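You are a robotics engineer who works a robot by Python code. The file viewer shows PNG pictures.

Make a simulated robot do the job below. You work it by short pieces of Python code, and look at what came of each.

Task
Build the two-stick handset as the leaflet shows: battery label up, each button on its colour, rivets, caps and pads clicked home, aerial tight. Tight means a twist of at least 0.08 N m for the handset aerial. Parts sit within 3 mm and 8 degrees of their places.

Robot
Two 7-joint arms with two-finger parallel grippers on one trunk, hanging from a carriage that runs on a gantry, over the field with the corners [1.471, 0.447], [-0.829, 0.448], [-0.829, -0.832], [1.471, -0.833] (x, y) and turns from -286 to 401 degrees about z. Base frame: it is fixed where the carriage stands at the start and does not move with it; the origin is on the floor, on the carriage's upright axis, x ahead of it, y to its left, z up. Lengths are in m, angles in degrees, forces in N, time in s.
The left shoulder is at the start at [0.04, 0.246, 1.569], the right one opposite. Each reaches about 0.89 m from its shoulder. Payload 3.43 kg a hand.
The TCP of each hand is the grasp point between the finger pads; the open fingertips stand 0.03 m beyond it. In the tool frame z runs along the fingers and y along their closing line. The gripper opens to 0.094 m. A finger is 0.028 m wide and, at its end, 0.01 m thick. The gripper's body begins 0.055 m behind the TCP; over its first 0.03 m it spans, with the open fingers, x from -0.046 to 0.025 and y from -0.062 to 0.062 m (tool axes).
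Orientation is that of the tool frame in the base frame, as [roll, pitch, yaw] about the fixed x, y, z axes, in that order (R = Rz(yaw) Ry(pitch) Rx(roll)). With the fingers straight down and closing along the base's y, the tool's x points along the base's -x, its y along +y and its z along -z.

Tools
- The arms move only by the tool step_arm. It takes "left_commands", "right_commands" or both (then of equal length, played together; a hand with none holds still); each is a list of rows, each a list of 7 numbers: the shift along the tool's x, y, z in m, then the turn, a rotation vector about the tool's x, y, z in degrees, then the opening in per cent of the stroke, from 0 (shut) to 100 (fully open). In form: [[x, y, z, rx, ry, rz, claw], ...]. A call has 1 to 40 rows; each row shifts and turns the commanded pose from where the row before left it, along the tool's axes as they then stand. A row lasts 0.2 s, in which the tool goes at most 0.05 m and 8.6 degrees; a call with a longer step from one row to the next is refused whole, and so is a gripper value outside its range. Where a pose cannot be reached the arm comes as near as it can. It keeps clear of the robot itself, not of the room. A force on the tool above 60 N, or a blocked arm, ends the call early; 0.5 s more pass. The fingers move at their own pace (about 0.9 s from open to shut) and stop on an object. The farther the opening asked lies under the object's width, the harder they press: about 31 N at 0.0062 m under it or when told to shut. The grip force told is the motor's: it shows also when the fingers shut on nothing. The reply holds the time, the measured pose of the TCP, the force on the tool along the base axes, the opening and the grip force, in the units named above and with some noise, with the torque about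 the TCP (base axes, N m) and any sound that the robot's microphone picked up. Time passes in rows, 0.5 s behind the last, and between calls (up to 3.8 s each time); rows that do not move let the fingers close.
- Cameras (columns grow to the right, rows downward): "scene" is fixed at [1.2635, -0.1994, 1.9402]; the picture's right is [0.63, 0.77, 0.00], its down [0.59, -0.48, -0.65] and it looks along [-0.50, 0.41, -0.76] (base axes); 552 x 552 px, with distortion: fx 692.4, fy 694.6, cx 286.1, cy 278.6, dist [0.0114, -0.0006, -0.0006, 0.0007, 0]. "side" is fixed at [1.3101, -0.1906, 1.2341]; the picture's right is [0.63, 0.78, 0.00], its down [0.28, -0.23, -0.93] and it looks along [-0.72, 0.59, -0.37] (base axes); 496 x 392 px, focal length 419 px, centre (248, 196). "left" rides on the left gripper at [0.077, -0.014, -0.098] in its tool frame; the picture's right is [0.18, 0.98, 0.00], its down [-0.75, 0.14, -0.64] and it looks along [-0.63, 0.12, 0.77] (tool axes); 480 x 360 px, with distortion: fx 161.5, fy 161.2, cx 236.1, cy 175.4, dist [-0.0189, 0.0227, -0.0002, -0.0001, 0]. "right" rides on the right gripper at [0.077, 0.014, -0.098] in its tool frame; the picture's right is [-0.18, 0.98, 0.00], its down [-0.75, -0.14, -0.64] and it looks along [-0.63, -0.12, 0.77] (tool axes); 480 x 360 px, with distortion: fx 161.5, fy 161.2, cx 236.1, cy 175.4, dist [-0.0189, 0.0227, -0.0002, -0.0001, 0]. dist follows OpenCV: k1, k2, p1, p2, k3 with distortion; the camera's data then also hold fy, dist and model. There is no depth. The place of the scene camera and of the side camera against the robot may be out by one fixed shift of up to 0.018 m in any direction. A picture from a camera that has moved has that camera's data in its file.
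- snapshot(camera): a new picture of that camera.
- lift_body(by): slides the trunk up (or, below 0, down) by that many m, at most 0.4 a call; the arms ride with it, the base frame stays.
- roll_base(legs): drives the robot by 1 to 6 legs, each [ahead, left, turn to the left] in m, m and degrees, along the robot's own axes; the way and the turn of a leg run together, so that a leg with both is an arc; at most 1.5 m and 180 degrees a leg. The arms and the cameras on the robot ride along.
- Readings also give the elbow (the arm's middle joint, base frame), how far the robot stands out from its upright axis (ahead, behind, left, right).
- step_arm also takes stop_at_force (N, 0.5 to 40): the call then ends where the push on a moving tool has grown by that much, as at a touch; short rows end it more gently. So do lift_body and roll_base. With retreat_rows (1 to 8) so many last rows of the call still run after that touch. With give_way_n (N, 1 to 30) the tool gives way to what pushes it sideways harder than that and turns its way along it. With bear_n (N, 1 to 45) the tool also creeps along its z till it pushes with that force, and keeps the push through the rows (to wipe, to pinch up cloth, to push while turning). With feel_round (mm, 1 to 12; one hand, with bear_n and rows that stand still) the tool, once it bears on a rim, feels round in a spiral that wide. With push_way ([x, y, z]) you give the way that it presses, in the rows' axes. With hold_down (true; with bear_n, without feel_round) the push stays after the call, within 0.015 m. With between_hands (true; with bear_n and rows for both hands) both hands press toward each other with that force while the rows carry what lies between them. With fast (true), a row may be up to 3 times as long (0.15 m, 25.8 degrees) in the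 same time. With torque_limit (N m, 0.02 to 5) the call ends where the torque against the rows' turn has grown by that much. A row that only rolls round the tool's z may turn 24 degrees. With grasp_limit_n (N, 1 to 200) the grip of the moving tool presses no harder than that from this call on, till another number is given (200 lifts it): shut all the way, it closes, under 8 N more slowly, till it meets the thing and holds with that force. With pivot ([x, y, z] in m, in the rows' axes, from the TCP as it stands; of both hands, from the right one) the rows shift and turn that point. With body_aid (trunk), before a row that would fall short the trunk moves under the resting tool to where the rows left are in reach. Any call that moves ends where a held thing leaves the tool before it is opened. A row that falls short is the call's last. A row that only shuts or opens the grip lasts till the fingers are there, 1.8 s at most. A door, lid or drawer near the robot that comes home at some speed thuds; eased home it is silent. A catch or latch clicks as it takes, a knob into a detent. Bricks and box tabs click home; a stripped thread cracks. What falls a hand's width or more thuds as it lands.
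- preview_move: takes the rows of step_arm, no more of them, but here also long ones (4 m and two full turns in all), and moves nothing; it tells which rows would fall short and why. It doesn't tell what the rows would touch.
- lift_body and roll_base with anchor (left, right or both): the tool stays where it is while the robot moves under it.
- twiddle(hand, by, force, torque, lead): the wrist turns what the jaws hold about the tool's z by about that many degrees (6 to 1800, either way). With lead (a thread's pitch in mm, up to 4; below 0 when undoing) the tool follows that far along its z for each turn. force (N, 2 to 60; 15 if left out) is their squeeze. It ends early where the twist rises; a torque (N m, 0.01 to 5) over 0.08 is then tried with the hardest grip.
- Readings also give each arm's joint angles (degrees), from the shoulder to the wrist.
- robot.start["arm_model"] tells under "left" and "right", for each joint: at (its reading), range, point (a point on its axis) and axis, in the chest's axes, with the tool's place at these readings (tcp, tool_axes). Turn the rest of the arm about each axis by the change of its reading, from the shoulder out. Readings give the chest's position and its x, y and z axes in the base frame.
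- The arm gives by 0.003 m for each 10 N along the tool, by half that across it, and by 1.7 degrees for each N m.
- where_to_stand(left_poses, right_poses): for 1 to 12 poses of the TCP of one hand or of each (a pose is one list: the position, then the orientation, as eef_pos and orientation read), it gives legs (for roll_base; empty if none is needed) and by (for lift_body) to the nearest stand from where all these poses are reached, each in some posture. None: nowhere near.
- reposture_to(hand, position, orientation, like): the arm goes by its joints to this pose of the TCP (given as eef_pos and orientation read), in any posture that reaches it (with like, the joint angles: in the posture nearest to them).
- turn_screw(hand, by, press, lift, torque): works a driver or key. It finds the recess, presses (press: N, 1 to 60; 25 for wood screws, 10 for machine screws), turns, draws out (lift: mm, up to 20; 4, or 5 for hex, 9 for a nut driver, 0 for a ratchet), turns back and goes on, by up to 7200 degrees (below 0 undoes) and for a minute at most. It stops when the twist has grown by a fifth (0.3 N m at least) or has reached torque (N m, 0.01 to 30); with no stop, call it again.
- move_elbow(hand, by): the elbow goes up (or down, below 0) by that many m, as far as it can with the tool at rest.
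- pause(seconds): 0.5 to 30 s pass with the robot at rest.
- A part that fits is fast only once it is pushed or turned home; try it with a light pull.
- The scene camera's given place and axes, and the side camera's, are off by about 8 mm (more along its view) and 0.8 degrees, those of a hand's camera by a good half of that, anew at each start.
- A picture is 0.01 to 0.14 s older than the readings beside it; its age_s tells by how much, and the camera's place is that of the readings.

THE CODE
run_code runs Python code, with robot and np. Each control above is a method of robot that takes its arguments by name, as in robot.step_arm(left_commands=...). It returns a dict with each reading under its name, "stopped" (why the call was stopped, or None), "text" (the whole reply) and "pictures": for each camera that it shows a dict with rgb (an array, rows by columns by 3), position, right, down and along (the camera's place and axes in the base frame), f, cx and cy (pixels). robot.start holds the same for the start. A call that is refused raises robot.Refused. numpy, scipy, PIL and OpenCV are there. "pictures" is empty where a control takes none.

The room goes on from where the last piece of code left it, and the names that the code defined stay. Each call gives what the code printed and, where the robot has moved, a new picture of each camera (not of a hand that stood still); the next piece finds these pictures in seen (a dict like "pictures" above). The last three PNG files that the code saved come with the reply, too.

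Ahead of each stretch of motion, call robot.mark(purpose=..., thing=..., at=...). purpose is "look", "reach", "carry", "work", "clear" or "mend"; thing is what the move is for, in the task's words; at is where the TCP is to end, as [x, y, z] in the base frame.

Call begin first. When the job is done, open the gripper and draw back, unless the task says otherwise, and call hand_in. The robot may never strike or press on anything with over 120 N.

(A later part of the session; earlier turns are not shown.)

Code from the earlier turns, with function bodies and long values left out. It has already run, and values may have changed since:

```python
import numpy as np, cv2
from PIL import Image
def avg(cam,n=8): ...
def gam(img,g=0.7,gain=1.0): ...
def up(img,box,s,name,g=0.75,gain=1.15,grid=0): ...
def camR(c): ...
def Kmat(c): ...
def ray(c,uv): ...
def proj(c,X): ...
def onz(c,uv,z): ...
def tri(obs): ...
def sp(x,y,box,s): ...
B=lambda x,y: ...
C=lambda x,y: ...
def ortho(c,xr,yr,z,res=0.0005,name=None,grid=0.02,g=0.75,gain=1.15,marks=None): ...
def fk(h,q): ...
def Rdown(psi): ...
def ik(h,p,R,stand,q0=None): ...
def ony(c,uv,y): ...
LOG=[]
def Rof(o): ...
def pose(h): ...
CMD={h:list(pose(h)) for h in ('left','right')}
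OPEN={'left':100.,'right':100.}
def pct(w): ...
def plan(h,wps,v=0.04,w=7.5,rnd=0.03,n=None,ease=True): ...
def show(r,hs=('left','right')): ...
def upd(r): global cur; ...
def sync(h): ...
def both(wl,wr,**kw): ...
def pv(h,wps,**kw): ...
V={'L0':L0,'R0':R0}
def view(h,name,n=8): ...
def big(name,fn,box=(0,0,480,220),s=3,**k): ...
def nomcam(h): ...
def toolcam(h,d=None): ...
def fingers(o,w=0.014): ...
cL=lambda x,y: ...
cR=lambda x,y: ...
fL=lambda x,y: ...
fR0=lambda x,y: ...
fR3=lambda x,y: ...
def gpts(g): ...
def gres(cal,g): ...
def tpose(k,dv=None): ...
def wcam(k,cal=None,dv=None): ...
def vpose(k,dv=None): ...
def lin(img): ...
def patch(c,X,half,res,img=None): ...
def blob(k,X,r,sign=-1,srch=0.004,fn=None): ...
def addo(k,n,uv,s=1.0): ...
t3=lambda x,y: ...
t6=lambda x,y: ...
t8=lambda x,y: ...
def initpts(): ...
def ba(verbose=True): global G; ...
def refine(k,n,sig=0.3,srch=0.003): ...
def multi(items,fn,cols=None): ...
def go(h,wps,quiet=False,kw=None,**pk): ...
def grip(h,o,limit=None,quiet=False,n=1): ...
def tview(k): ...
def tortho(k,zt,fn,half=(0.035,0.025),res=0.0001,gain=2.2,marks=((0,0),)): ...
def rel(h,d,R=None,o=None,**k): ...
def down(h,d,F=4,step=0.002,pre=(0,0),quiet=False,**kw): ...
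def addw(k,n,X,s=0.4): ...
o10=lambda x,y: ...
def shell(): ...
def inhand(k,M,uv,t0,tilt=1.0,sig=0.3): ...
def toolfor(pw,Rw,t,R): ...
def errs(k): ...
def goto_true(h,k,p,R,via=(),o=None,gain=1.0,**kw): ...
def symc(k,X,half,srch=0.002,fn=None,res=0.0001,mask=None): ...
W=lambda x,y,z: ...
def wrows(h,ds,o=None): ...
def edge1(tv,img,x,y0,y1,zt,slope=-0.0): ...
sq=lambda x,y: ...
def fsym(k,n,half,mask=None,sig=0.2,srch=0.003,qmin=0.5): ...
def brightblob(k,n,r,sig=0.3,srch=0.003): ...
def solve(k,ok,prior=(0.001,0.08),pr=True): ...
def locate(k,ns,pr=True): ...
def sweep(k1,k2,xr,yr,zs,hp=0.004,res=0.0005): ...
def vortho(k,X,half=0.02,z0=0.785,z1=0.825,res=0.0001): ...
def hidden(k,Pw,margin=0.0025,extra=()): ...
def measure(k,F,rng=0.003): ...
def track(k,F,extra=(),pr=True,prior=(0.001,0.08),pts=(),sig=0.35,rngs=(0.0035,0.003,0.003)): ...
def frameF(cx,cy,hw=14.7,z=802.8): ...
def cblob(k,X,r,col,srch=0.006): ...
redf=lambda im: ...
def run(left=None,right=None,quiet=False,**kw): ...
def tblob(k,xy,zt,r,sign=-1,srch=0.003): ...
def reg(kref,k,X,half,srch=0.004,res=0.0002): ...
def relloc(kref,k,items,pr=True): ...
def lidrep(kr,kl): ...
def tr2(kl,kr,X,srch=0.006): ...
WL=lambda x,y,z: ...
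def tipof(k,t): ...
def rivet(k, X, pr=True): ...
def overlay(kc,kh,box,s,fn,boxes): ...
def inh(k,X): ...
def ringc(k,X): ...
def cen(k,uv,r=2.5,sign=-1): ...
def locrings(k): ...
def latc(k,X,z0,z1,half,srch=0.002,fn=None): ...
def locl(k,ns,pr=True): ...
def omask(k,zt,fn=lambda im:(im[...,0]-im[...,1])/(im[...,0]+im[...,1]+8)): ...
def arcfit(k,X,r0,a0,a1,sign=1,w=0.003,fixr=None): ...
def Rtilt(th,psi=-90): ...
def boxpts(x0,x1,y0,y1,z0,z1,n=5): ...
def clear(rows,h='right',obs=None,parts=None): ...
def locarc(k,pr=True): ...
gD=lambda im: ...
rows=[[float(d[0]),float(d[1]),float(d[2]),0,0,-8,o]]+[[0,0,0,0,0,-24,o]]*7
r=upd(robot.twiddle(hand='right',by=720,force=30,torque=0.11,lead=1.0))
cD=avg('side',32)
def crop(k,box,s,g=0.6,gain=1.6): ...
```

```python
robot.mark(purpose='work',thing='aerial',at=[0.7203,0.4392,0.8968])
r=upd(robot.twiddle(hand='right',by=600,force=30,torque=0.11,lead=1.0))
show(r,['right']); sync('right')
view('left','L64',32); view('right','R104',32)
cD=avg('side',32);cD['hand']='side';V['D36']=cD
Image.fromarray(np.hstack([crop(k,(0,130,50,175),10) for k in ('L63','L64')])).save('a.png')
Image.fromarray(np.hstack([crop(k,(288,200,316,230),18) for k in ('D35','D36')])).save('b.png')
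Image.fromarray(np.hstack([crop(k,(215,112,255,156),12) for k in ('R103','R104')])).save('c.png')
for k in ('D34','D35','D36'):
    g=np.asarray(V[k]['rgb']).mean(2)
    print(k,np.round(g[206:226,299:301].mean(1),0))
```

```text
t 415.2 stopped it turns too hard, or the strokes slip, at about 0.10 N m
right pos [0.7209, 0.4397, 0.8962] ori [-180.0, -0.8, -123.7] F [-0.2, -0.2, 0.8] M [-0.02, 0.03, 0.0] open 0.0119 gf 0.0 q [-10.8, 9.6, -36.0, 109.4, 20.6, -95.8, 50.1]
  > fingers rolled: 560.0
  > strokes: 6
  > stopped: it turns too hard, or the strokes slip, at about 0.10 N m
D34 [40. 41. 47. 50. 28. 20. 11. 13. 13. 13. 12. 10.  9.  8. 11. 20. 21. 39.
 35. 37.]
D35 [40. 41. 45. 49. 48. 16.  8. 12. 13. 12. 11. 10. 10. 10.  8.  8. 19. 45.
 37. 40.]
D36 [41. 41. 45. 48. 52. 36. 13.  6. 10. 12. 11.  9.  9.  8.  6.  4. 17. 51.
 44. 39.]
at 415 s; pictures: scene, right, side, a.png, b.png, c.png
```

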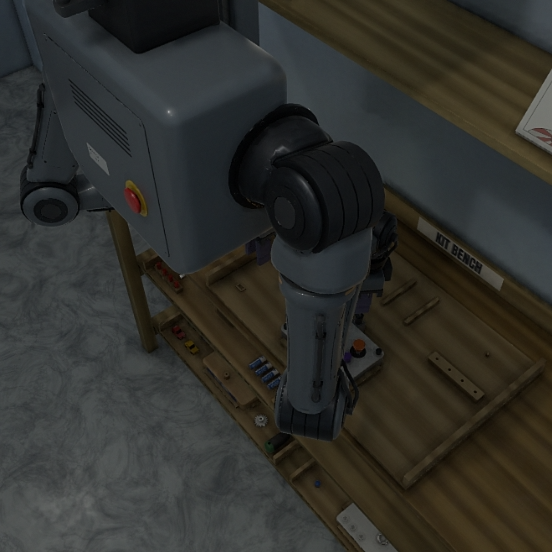

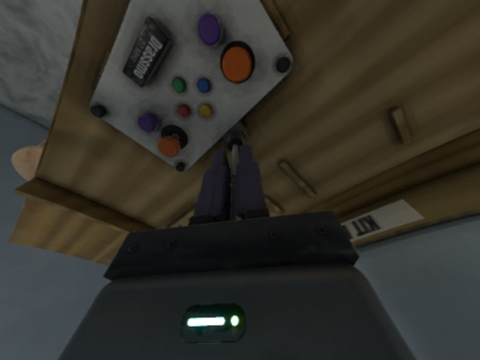

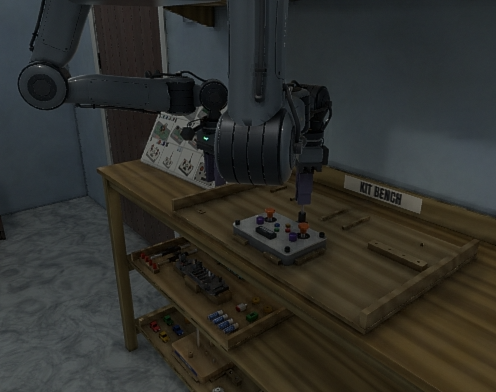

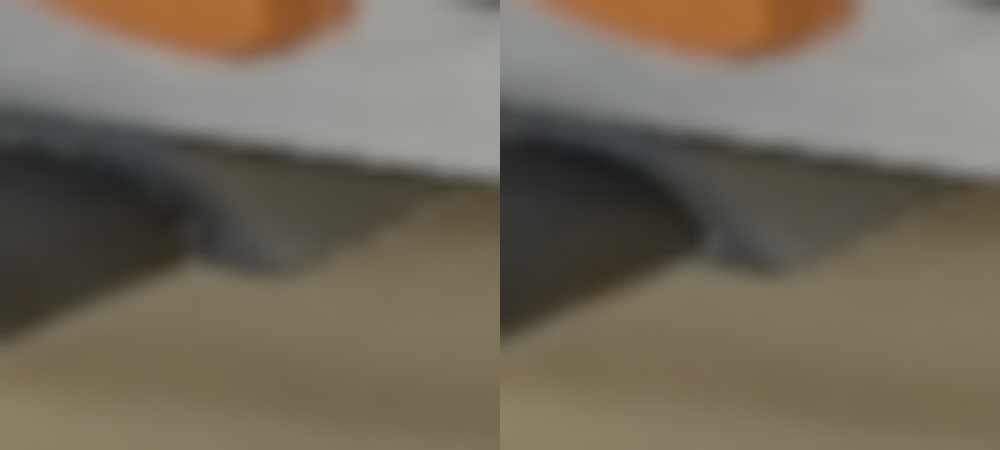

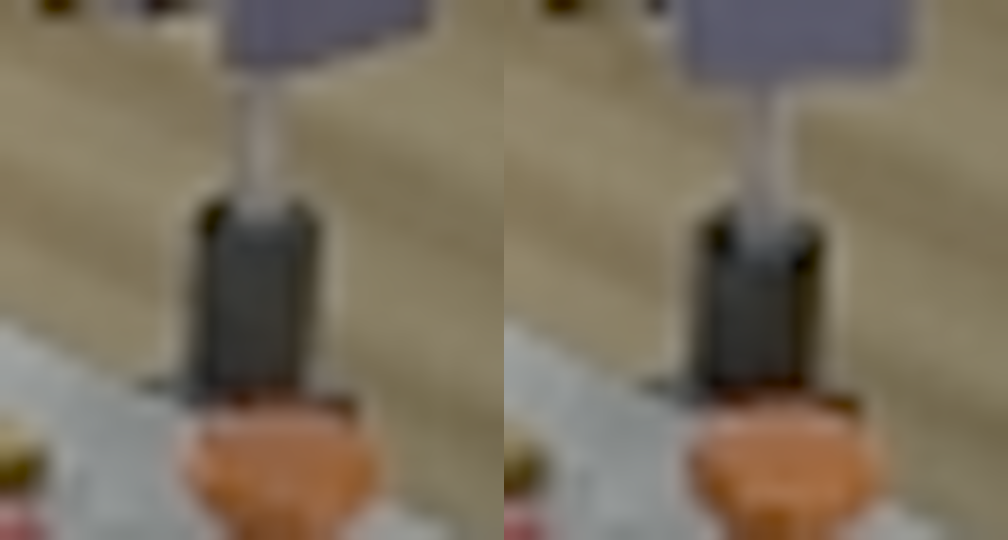

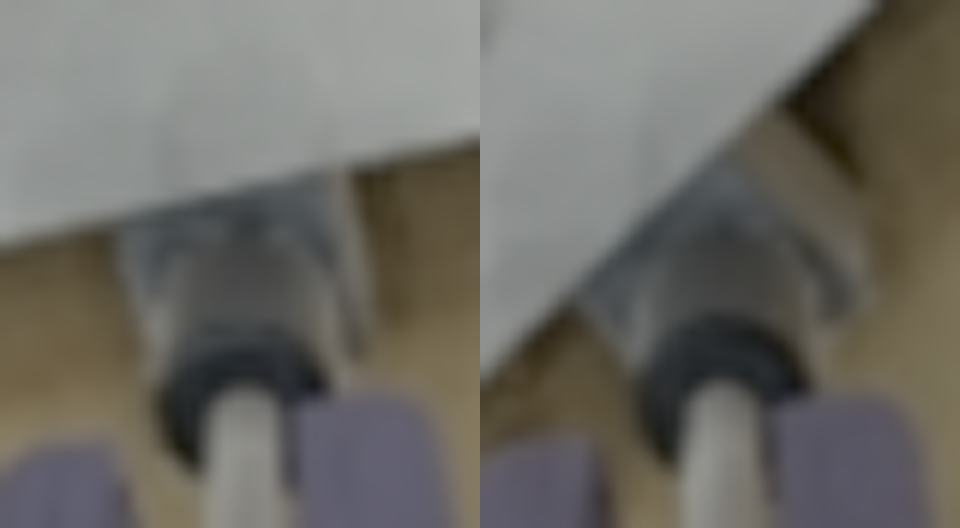

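```python
s=robot.snapshot(camera='side'); print(s.keys()); print(s['text'][:1500])
def mom(n=30,h='right'):
    M=[];F=[]
    for i in range(n):
        s=robot.snapshot(camera='side')
        if h+'_moment' not in s: return None
        M.append(s[h+'_moment']);F.append(s[h+'_contact_force'])
    M=np.array(M);F=np.array(F)
    print('t',s.get('t'),'M',M.mean(0).round(3),'sd',M.std(0).round(3),'F',F.mean(0).round(2))
    return M
M0=mom()
mz=[x['right_moment'][2] for x in LOG[-120:] if 'right_moment' in x and abs(np.array(x['right_contact_force'])).max()<1.5]
print(len(mz),np.mean(mz),np.std(mz))
```

```text
dict_keys(['stopped', 'text', 'taken', 'pictures'])
taken
107 -0.002242990654205607 0.02158696436065812
at 415 s; pictures: none, as the robot has not moved
```

```python
robot.mark(purpose='work',thing='aerial',at=[0.7209,0.4397,0.8962])
r=grip('right',0,limit=200)
r=run(right=[[0,0,0,0,0,4,0]]*6,torque_limit=0.15)
ms=[r['right_moment'][2]]
for i in range(3):
    r=upd(robot.pause(seconds=0.5)); ms.append(r['right_moment'][2])
print(ms,np.mean(ms)); show(r,['right'])
```

```text
t 416.0 stopped None
right pos [0.7209, 0.4397, 0.8962] ori [179.9, -0.8, -123.7] F [0.4, 0.1, 0.4] M [0.06, 0.03, -0.01] open 0.0048 gf 31.6 q [-10.8, 9.6, -36.0, 109.4, 20.6, -95.7, 50.0]
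  > right joints allow a turn about the tool's z of: [160.0, -240.0]
  meas-cmd mm [0. 0. 0.] deg [ 0.06  0.08 -0.  ]
t 417.5 stopped None
right pos [0.7209, 0.4394, 0.8962] ori [180.0, -0.9, -147.5] F [0.7, -0.2, -0.6] M [0.04, 0.01, 0.12] open 0.0048 gf 30.8 q [-9.6, 10.4, -38.9, 109.1, 30.3, -95.8, 67.0]
  > right joints allow a turn about the tool's z of: [130.0, -260.0]
  meas-cmd mm [ 0.  -0.3  0. ] deg [0.18 0.32 0.2 ]
[0.12, -0.01, -0.01, 0.0] 0.025
t 419.0 stopped None
right pos [0.7209, 0.4394, 0.8962] ori [-179.9, -0.9, -147.5] F [-0.1, -0.9, 1.4] M [0.02, 0.09, 0.0] open 0.0048 gf 31.1 q [-9.5, 10.5, -39.0, 109.0, 30.3, -95.8, 67.1]
at 419 s; pictures: scene, right, side
```

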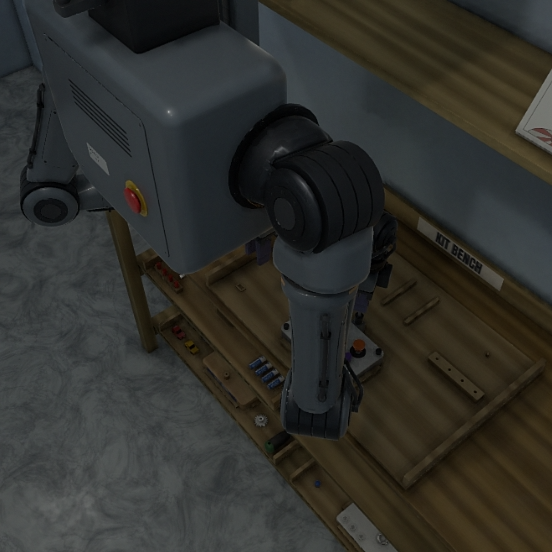

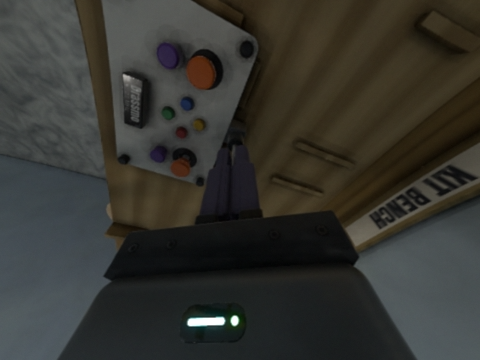

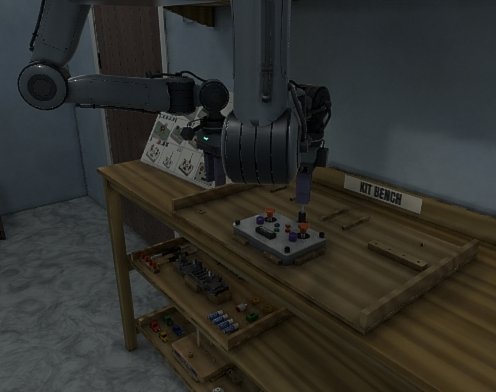

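```python
p,R=CMD['right']; print(p,R[:,0])
e=-R[:,0].copy(); e[2]=0; e/=np.linalg.norm(e)
Rf=Rdown(-147.5)
wpsX=[(p+np.array([0,0,0.02]),Rf,pct(0.034)),(p+e*0.04+np.array([0,0,0.04]),Rf,pct(0.04)),(p+e*0.11+np.array([0,0,0.055]),Rf,pct(0.04))]
print(wpsX[-1][0])
```

```text
[0.7209 0.4397 0.8962] [-0.84521243 -0.53427826  0.01275509]
[0.81388093 0.49847539 0.9512    ]
at 419 s; pictures: none, as the robot has not moved
```

```python
O0=OPEN['right']; OPEN['right']=pct(0.03)
print(pv('right',wpsX,v=0.025,rnd=0.012))
wpsY=[(p+np.array([0,0,0.018]),Rf,pct(0.034)),(p+e*0.04+np.array([0,0,0.025]),Rf,pct(0.04)),(p+e*0.12+np.array([0,0,0.025]),Rf,pct(0.04))]
print(pv('right',wpsY,v=0.025,rnd=0.012))
OPEN['right']=O0
```

```text
(7, 'every row is in reach')
(7, 'every row is in reach')
at 419 s; pictures: scene, side
```

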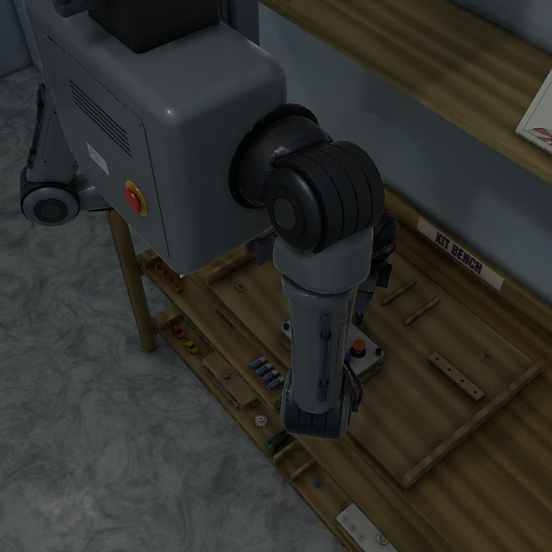

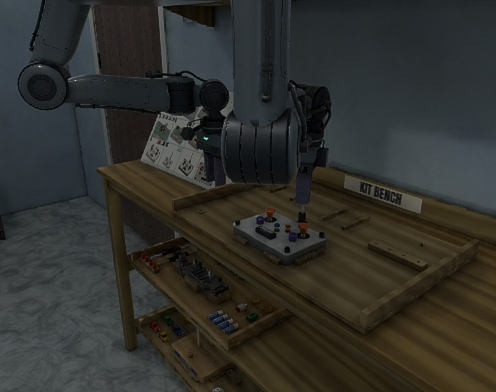

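```python
robot.mark(purpose='clear',thing='aerial',at=[0.814,0.498,0.951])
OPEN['right']=pct(0.03)
rows=[[0,0,0,0,0,0,pct(0.03)]]+plan('right',wpsX,v=0.025,rnd=0.012)
r=run(right=rows)
view('right','R105',32); view('left','L65',32)
cD=avg('side',32);cD['hand']='side';V['D37']=cD
cS=avg('scene',32);cS['hand']='scene';V['S99']=cS
big('D37','a.png',box=(220,140,350,280),s=7)
big('R105','b.png',box=(120,0,360,160),s=4)
big('S99','c.png',box=(260,260,420,420),s=6)
```

```text
t 421.5 stopped None
right pos [0.8141, 0.4999, 0.9514] ori [-180.0, 0.1, -147.5] F [-0.6, -0.1, 0.4] M [0.02, 0.0, -0.01] open 0.0397 gf 0.1 q [-6.4, 11.2, -23.5, 113.8, 29.4, -105.4, 53.5]
  > right joints allow a turn about the tool's z of: [140.0, -50.0]
  meas-cmd mm [0.2 1.4 0.2] deg [ 0.05 -0.08  0.  ]
at 421 s; pictures: scene, right, side, a.png, b.png, c.png
```

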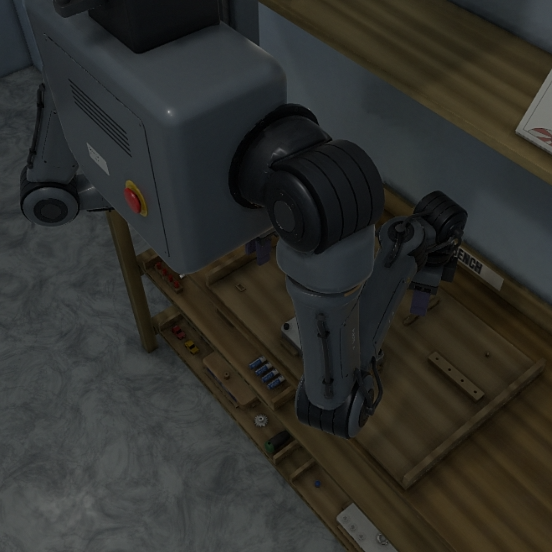

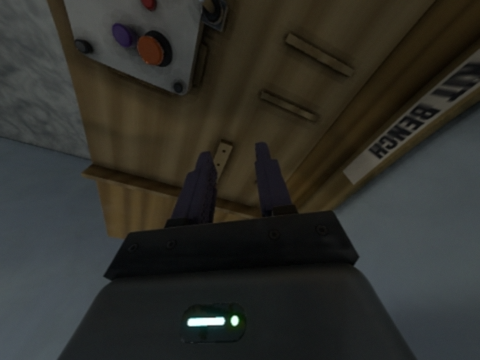

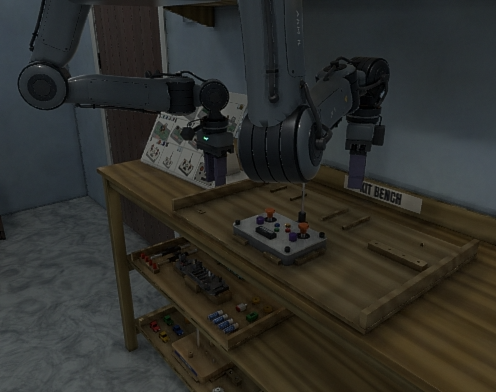

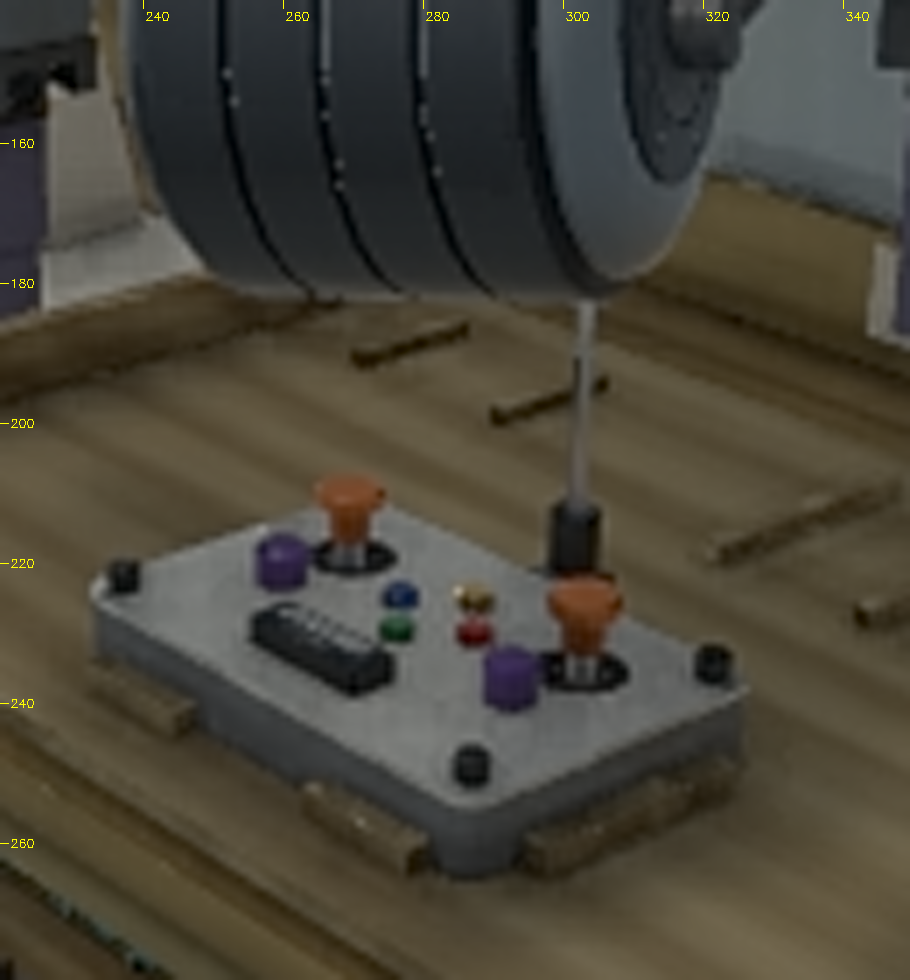

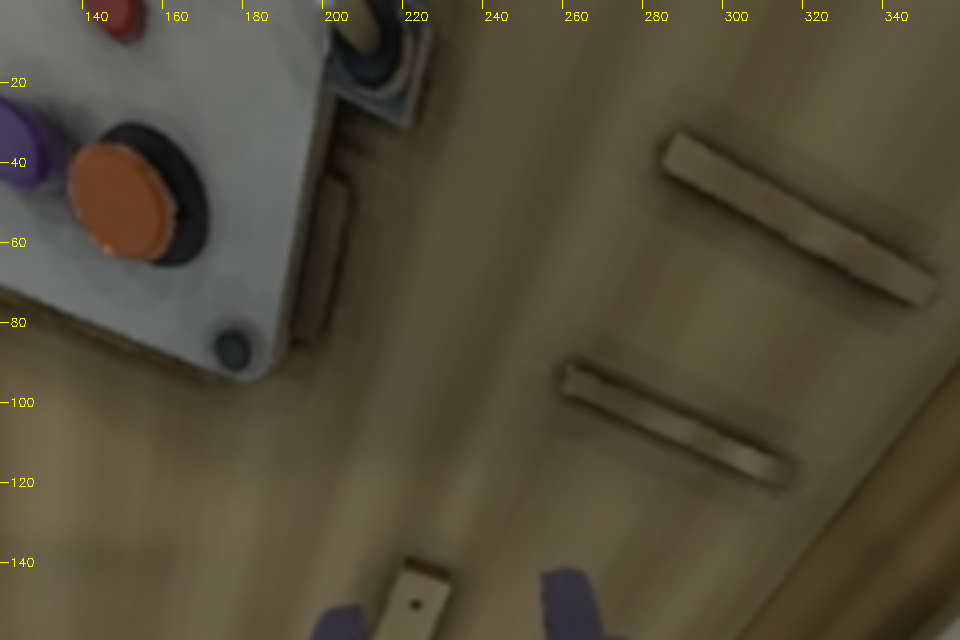

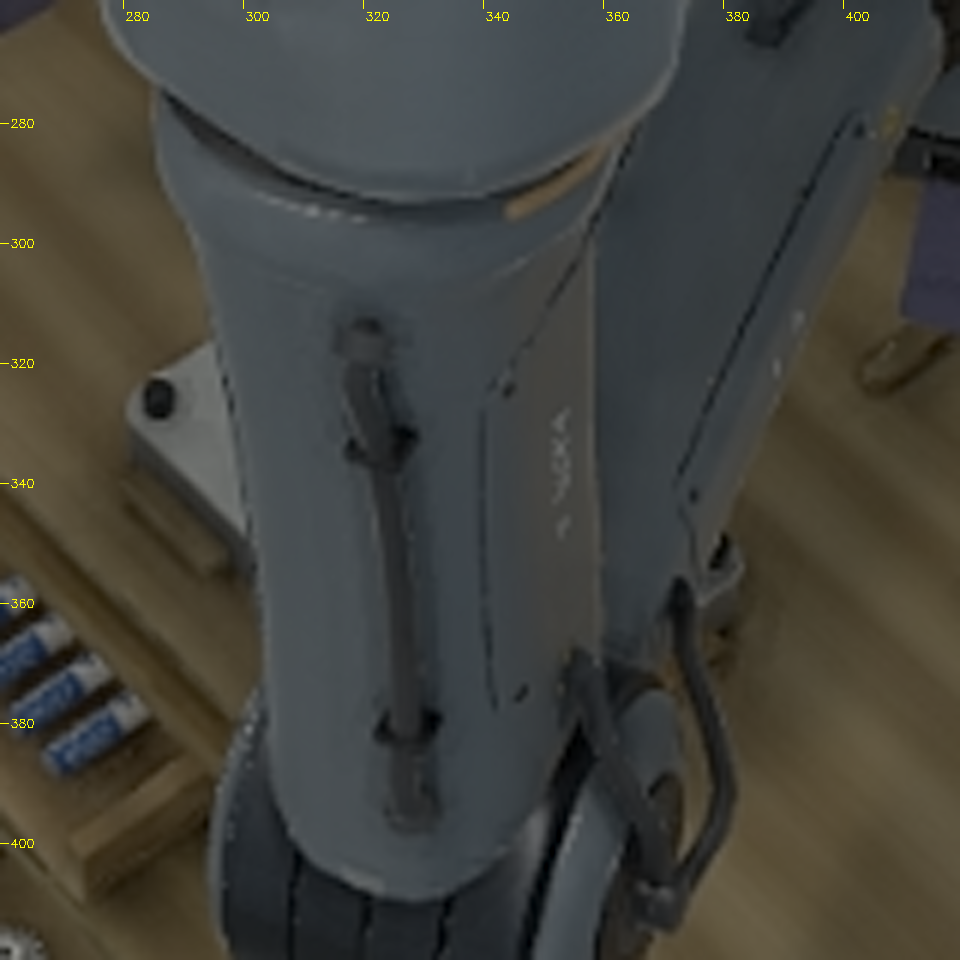

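Request:
hand_in()

```text
Handed in.
```

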